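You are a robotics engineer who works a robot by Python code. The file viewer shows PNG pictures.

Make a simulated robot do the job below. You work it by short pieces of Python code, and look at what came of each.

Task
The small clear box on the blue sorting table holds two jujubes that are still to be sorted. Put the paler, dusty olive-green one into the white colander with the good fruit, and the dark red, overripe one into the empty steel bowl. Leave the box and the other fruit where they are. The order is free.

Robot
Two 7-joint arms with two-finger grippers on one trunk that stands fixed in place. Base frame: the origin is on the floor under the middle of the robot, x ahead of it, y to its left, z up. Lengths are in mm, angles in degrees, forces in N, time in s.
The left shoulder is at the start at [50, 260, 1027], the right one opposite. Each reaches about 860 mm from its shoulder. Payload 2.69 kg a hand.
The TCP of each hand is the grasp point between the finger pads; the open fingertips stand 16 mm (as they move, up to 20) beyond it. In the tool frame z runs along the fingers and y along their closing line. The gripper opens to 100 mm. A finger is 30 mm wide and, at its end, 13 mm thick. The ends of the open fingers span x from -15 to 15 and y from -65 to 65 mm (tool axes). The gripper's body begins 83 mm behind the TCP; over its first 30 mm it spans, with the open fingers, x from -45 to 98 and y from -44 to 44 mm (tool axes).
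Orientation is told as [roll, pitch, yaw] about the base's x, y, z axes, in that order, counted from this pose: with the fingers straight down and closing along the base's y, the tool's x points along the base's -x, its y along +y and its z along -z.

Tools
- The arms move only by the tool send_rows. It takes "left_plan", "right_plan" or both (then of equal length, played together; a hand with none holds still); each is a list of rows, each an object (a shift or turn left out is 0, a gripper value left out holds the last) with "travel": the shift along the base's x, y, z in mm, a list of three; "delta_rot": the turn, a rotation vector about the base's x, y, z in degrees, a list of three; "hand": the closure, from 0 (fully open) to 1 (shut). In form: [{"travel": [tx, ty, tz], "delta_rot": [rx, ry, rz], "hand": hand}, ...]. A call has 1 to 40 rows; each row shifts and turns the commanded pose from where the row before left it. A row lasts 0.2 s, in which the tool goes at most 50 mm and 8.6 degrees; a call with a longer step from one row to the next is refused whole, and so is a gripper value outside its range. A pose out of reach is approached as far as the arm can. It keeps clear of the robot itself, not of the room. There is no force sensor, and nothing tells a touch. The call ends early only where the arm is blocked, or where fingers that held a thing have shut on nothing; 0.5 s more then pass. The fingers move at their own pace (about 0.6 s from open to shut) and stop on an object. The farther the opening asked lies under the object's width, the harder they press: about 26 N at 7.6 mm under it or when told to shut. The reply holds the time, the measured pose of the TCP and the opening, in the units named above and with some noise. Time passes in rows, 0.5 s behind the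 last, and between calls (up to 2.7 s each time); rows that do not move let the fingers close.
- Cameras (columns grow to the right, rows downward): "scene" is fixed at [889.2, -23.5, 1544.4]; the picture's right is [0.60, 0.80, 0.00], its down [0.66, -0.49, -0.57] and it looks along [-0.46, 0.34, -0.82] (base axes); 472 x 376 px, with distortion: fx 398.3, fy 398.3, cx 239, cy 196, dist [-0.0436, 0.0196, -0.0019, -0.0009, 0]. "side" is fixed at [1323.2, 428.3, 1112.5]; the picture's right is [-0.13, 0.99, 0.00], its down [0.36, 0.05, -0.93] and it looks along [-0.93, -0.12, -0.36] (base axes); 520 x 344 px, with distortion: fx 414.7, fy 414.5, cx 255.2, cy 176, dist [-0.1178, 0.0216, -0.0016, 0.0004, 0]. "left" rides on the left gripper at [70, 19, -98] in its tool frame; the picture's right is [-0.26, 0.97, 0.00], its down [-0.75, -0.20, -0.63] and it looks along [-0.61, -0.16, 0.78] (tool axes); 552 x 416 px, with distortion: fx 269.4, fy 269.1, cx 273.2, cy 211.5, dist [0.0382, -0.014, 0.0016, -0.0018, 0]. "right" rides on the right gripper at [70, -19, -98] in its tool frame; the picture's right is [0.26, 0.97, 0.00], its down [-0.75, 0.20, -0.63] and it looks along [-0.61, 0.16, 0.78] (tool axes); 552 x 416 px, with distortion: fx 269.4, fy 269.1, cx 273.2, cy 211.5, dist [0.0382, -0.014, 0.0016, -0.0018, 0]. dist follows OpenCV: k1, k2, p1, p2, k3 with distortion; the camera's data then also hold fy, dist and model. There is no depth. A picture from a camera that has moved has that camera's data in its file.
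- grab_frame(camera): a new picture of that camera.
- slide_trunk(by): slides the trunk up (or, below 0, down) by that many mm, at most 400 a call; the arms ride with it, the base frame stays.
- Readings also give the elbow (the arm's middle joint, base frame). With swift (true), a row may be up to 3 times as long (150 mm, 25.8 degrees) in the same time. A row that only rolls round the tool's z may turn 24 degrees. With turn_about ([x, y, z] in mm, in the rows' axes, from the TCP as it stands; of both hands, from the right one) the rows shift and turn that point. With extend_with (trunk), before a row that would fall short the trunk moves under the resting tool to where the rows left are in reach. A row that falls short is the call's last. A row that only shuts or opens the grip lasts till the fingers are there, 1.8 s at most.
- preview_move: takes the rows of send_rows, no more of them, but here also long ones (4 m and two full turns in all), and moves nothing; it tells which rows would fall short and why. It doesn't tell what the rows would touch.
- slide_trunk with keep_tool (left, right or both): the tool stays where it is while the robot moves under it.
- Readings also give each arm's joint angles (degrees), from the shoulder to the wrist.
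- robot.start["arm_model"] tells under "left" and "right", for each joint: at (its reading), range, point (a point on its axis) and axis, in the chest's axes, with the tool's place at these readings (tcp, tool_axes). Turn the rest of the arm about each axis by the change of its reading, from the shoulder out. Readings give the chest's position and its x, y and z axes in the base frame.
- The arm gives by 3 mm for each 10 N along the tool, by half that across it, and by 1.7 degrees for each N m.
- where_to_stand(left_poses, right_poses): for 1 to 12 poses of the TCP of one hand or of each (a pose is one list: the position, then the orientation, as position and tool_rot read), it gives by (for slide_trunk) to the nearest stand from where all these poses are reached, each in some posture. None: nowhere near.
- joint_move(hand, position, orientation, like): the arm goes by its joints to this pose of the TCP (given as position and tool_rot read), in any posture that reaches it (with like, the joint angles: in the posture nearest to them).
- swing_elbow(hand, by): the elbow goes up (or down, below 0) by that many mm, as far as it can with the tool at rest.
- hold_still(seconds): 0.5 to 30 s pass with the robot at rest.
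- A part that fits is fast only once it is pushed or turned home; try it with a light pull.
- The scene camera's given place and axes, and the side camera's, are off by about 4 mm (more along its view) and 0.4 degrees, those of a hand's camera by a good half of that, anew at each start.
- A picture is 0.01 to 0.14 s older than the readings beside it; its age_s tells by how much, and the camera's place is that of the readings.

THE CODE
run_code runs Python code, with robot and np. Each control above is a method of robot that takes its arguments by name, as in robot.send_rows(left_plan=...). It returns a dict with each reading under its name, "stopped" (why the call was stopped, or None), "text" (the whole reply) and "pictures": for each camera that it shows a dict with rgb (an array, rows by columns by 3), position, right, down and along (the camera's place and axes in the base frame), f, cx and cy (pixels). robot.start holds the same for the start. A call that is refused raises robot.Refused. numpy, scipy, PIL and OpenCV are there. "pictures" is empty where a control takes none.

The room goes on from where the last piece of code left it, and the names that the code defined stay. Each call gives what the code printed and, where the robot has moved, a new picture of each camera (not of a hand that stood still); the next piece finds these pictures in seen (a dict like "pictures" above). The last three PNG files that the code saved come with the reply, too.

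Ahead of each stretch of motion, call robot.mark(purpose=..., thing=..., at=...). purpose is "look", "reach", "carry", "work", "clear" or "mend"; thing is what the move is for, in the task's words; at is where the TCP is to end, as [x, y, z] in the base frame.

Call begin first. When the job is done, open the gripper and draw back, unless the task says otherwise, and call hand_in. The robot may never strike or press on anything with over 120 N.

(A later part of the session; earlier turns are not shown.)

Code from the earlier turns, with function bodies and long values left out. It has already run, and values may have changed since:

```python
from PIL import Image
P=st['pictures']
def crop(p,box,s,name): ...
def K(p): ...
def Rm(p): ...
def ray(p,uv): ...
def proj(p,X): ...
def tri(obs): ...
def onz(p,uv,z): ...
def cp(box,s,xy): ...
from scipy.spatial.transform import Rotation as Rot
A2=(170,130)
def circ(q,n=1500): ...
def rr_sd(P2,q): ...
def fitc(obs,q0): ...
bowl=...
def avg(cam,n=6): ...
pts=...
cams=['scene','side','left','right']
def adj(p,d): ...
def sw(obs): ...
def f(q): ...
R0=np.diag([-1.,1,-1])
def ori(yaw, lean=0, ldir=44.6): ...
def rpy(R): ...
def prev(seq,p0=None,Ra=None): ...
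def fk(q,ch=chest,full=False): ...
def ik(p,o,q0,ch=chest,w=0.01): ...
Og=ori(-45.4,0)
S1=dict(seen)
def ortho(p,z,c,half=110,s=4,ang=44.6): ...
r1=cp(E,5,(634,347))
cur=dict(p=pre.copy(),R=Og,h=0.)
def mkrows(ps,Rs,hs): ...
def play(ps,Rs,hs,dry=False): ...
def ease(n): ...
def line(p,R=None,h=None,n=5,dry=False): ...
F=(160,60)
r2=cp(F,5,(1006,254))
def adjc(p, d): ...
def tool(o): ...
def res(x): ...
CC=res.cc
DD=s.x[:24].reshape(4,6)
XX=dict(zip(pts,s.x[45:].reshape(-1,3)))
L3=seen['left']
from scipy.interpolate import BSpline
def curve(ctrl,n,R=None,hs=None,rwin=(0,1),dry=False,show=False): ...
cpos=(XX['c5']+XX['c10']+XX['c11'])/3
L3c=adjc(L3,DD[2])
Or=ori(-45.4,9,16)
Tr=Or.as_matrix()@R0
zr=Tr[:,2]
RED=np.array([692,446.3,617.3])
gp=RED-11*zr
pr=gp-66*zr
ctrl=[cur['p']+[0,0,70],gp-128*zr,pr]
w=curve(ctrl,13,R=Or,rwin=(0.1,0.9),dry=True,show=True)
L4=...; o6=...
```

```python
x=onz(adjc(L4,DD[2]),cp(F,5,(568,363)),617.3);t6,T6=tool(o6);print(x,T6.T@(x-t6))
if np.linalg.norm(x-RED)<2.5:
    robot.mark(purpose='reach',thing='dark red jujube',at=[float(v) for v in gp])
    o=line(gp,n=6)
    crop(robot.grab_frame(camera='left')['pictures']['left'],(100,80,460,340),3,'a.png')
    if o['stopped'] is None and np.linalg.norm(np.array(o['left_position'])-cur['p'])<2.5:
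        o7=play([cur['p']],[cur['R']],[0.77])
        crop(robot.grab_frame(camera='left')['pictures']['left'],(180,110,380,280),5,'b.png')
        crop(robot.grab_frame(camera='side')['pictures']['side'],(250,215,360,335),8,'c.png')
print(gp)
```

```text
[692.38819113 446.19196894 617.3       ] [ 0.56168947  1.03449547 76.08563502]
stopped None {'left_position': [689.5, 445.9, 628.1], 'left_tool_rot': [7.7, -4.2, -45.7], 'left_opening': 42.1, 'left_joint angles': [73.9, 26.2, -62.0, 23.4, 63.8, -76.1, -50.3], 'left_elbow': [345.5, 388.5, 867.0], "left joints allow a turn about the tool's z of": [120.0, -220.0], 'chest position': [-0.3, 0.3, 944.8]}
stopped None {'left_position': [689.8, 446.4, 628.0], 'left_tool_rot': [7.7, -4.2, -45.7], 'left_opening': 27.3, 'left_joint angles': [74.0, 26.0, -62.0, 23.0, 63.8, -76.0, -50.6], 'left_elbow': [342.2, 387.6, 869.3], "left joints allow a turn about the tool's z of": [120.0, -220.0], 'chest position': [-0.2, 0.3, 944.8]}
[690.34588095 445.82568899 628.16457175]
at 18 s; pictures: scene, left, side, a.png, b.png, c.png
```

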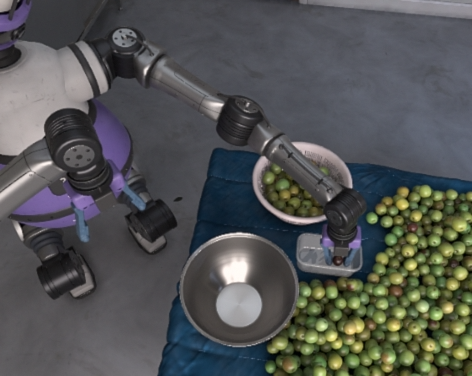

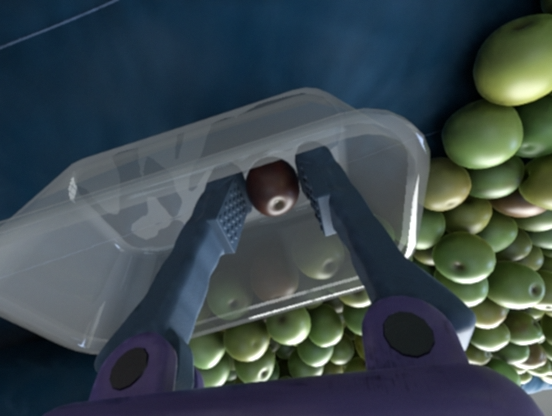

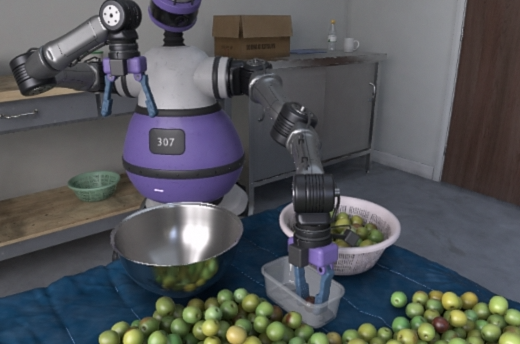

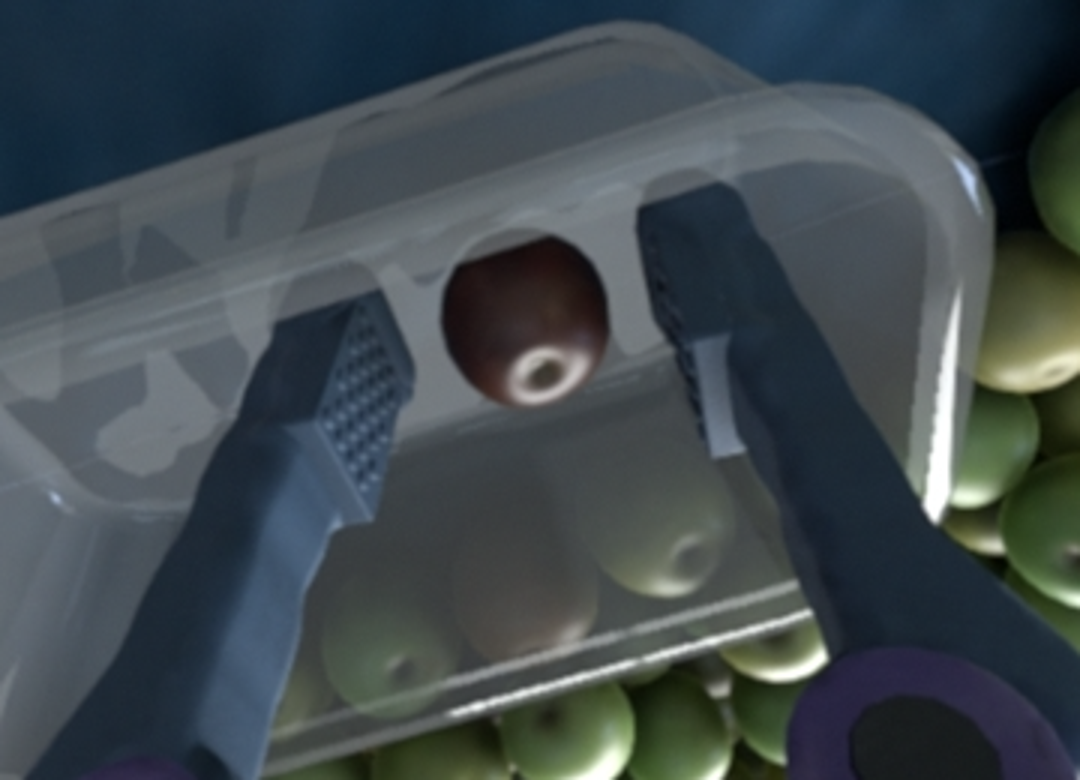

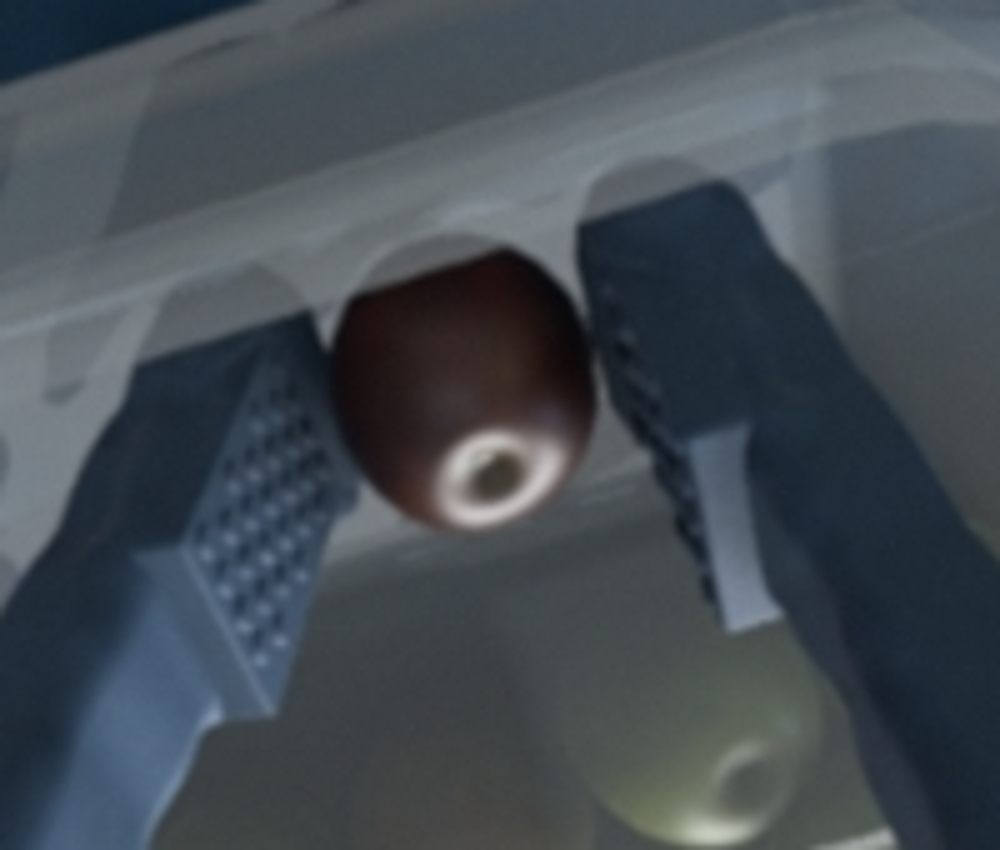

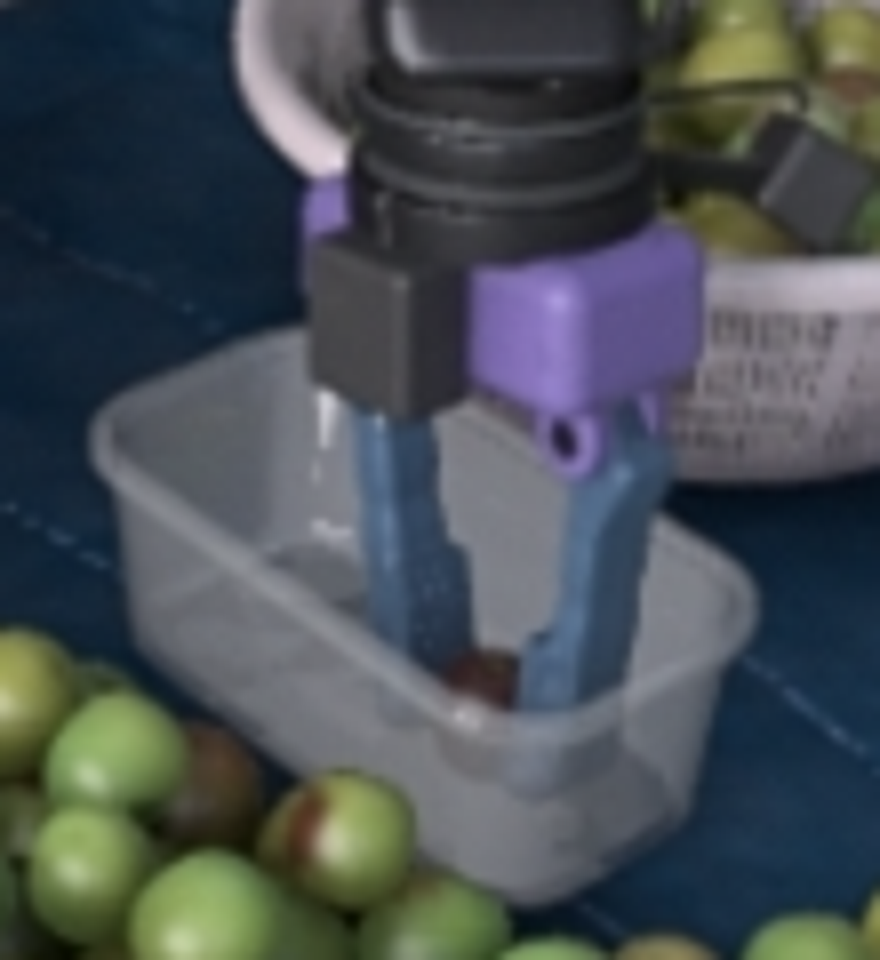

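```python
R1c=adjc(S1['right'],DD[3])
bw=[(CC[[c for c in cams if P[c] is p][0]],uv) for p,uv in bowl];bq,_=fitc(bw,[650,200,720,140]);print(bq,proj(R1c,[[bq[0],bq[1],602]]))
bp=np.array([bq[0]+7,bq[1]-7,633.])
ctrl=[gp-70*zr,gp-168*zr,[bp[0]+3,bp[1]+70,795],[bp[0],bp[1],770],bp]
w=curve(ctrl,20,R=Og,rwin=(0.15,0.7),dry=True,show=True);print(w['text'])
if w['text'].startswith('every') and abs(bq[0]-628)<6 and abs(bq[1]-177)<6:
    robot.mark(purpose='carry',thing='dark red jujube',at=[float(v) for v in bp])
    o8=curve(ctrl,20,R=Og,rwin=(0.15,0.7))
```

```text
[628.8 176.7 722.9 131.1] [[328.91505492 190.07107204]]
[[690. 446. 632.]
 [688. 445. 643.]
 [685. 444. 661.]
 [682. 443. 684.]
 [678. 442. 712.]
 [673. 441. 743.]
 [666. 427. 774.]
 [660. 393. 789.]
 [654. 354. 794.]
 [649. 314. 794.]
 [644. 274. 793.]
 [640. 235. 789.]
 [637. 199. 779.]
 [636. 181. 749.]
 [636. 174. 717.]
 [636. 172. 689.]
 [636. 170. 666.]
 [636. 170. 648.]
 [636. 170. 637.]
 [636. 170. 633.]]
every row is in reach
stopped None {'left_position': [635.5, 168.5, 632.5], 'left_tool_rot': [-0.2, -0.1, -45.3], 'left_opening': 27.3, 'left_joint angles': [69.9, 15.0, -66.9, 52.0, 64.2, -91.3, -12.6], 'left_elbow': [356.7, 328.2, 836.7], "left joints allow a turn about the tool's z of": [160.0, -190.0], 'chest position': [-0.2, 0.3, 944.2]}
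at 22 s; pictures: scene, left, side
```

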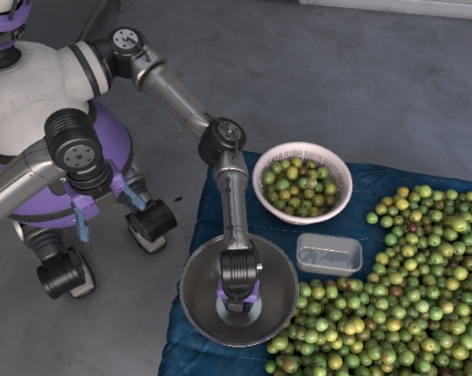

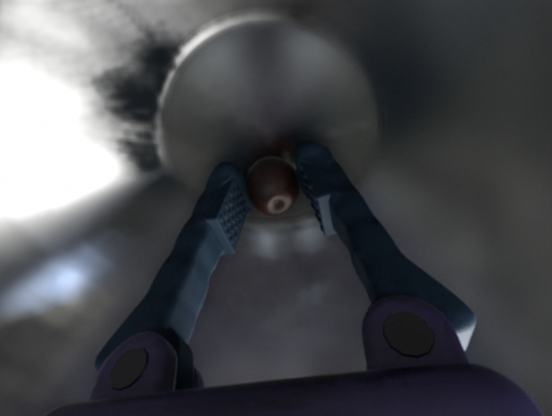

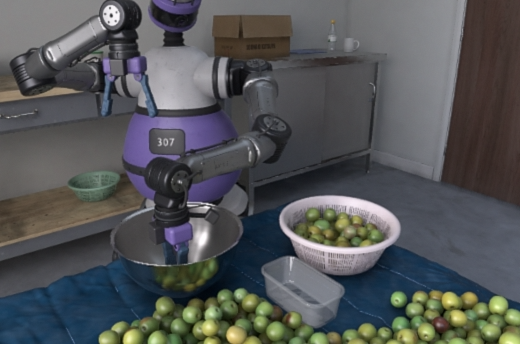

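```python
L5=adjc(seen['left'],DD[2])
ob=[(L5,x) for x in [(163,120),(255,22),(379,130),(190,52),(285,224),(345,50)]]+[(CC['scene'],cp(A2,5,x)) for x in [(231,873),(460,873),(345,762),(345,985)]]
fq,e=fitc(ob,[628,177,602,55]);print(fq,e)
if fq[2]>592:
    end=[575,290,840]
    robot.mark(purpose='clear',thing='dark red jujube',at=end)
    o=play([cur['p']],[cur['R']],[0.5])
    o9=curve([[bp[0],bp[1],760],[bp[0]-8,bp[1]+15,825],end],12,hs=[None]*4+[0.3,0.1,0]+[None]*5)
```

```text
[628.  176.4 597.9  56.1] [ 0.2 -0.5  0.2  0.4 -0.3 -0.5 -0.3  0.3  0.3  0.2]
stopped None {'left_position': [635.6, 170.3, 632.8], 'left_tool_rot': [-0.2, -0.1, -45.3], 'left_opening': 50.1, 'left_joint angles': [70.0, 15.0, -66.9, 51.9, 64.2, -91.3, -12.6], 'left_elbow': [353.5, 327.6, 840.3], "left joints allow a turn about the tool's z of": [160.0, -190.0], 'chest position': [-0.2, 0.3, 944.2]}
stopped None {'left_position': [575.8, 289.0, 839.7], 'left_tool_rot': [0.0, 0.1, -45.2], 'left_opening': 100.0, 'left_joint angles': [91.6, 39.6, -74.3, 76.3, 87.1, -106.6, -8.9], 'left_elbow': [315.5, 456.4, 953.3], "left joints allow a turn about the tool's z of": [160.0, -180.0], 'chest position': [0.5, -0.7, 942.2]}
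at 26 s; pictures: scene, left, side
```

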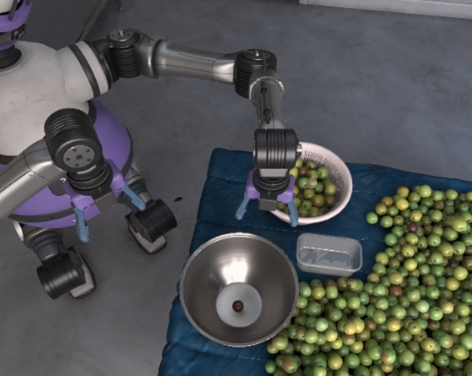

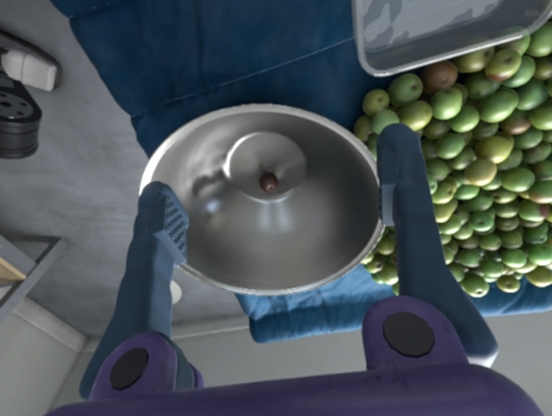

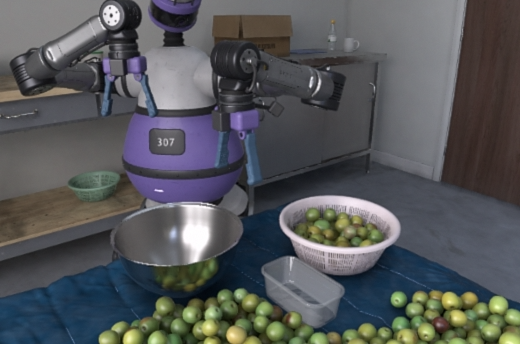

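```python
def pair(c,b,s,name,h=True):
    ims=[np.asarray(Image.fromarray(np.asarray(p['rgb']).astype(np.uint8)).crop(b).resize(((b[2]-b[0])*s,(b[3]-b[1])*s),Image.BICUBIC)) for p in (P[c],seen[c])]
    Image.fromarray(np.hstack(ims) if h else np.vstack(ims)).save(name)
pair('scene',(170,130,420,360),3,'a.png');pair('side',(100,185,440,344),4,'b.png',False)
```

```text
at 26 s; pictures: a.png, b.png
```

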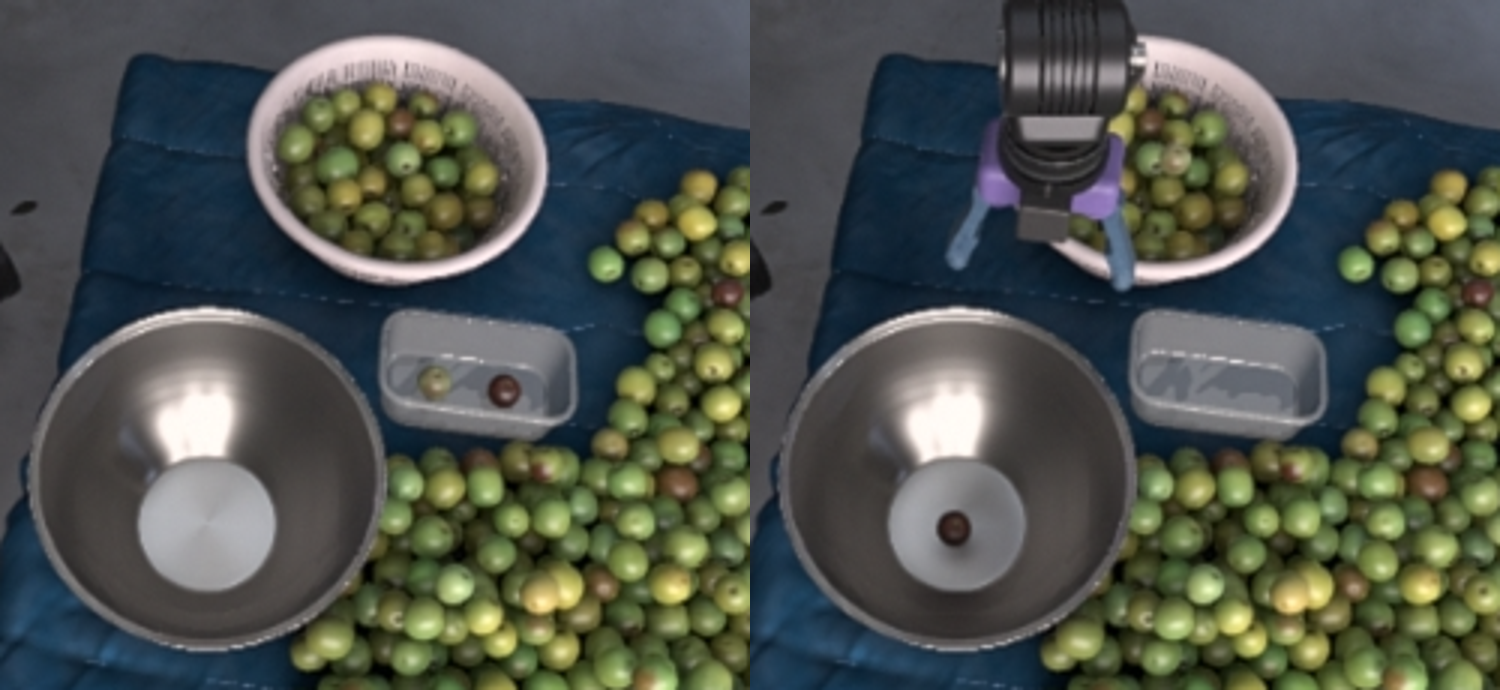

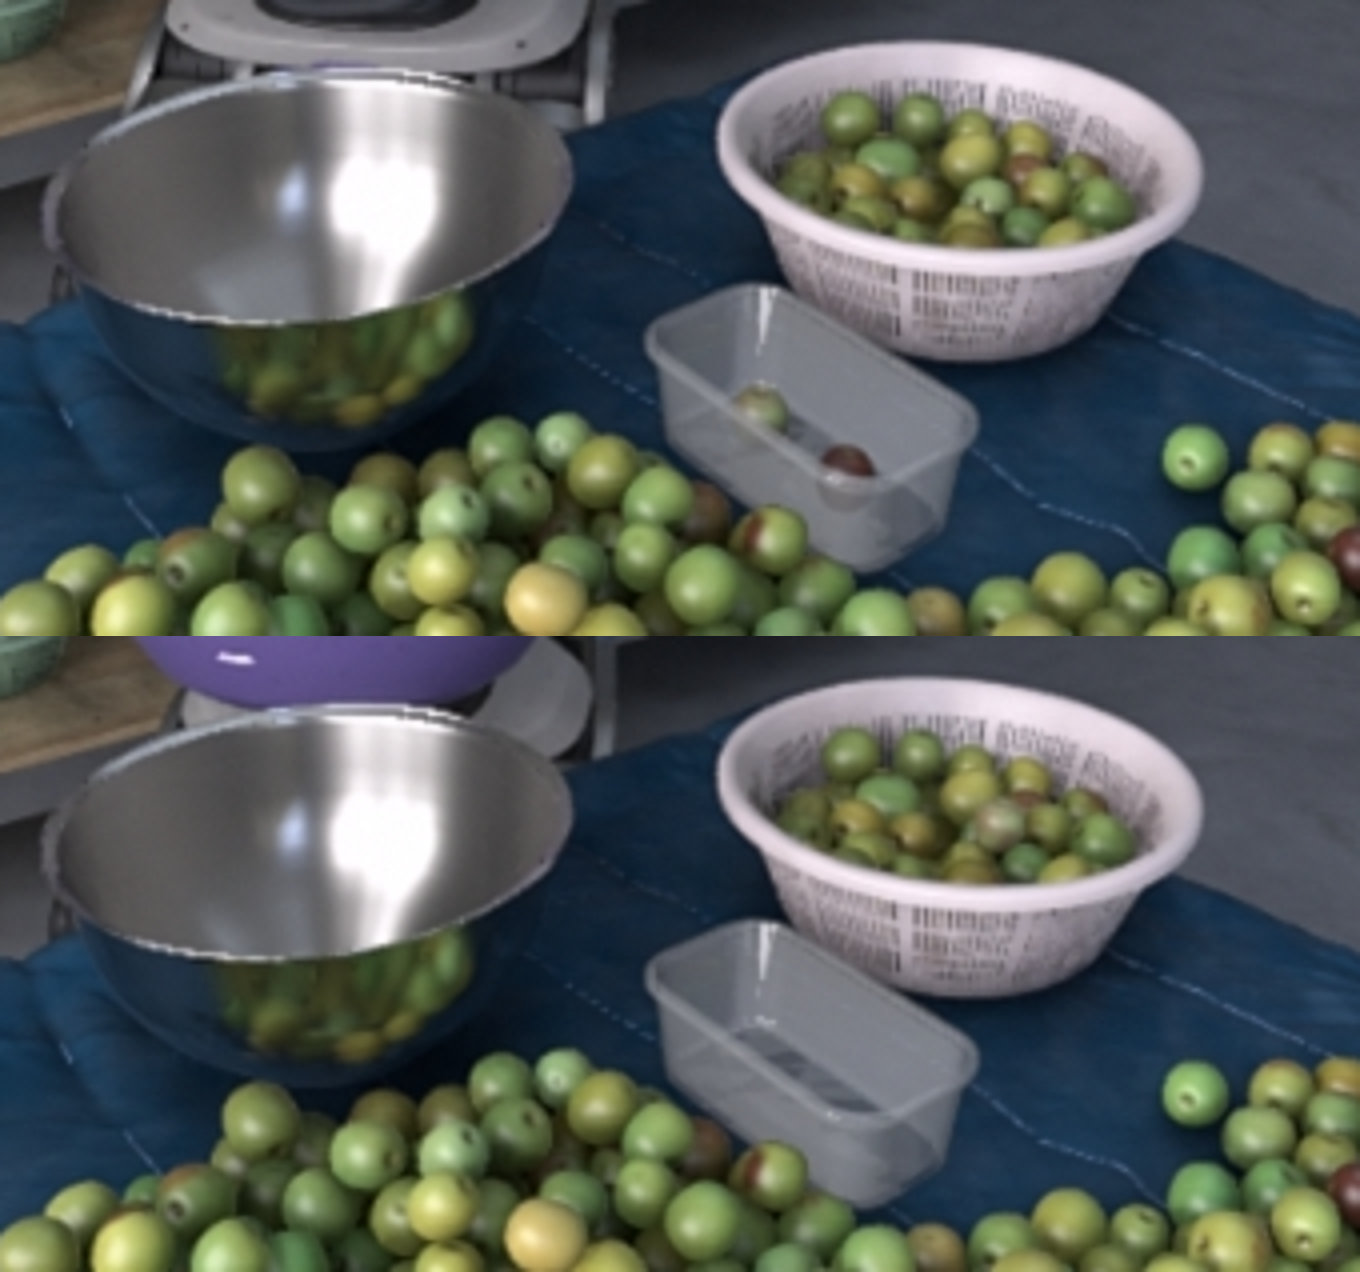

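Request:
hand_in()

```text
Handed in.
```

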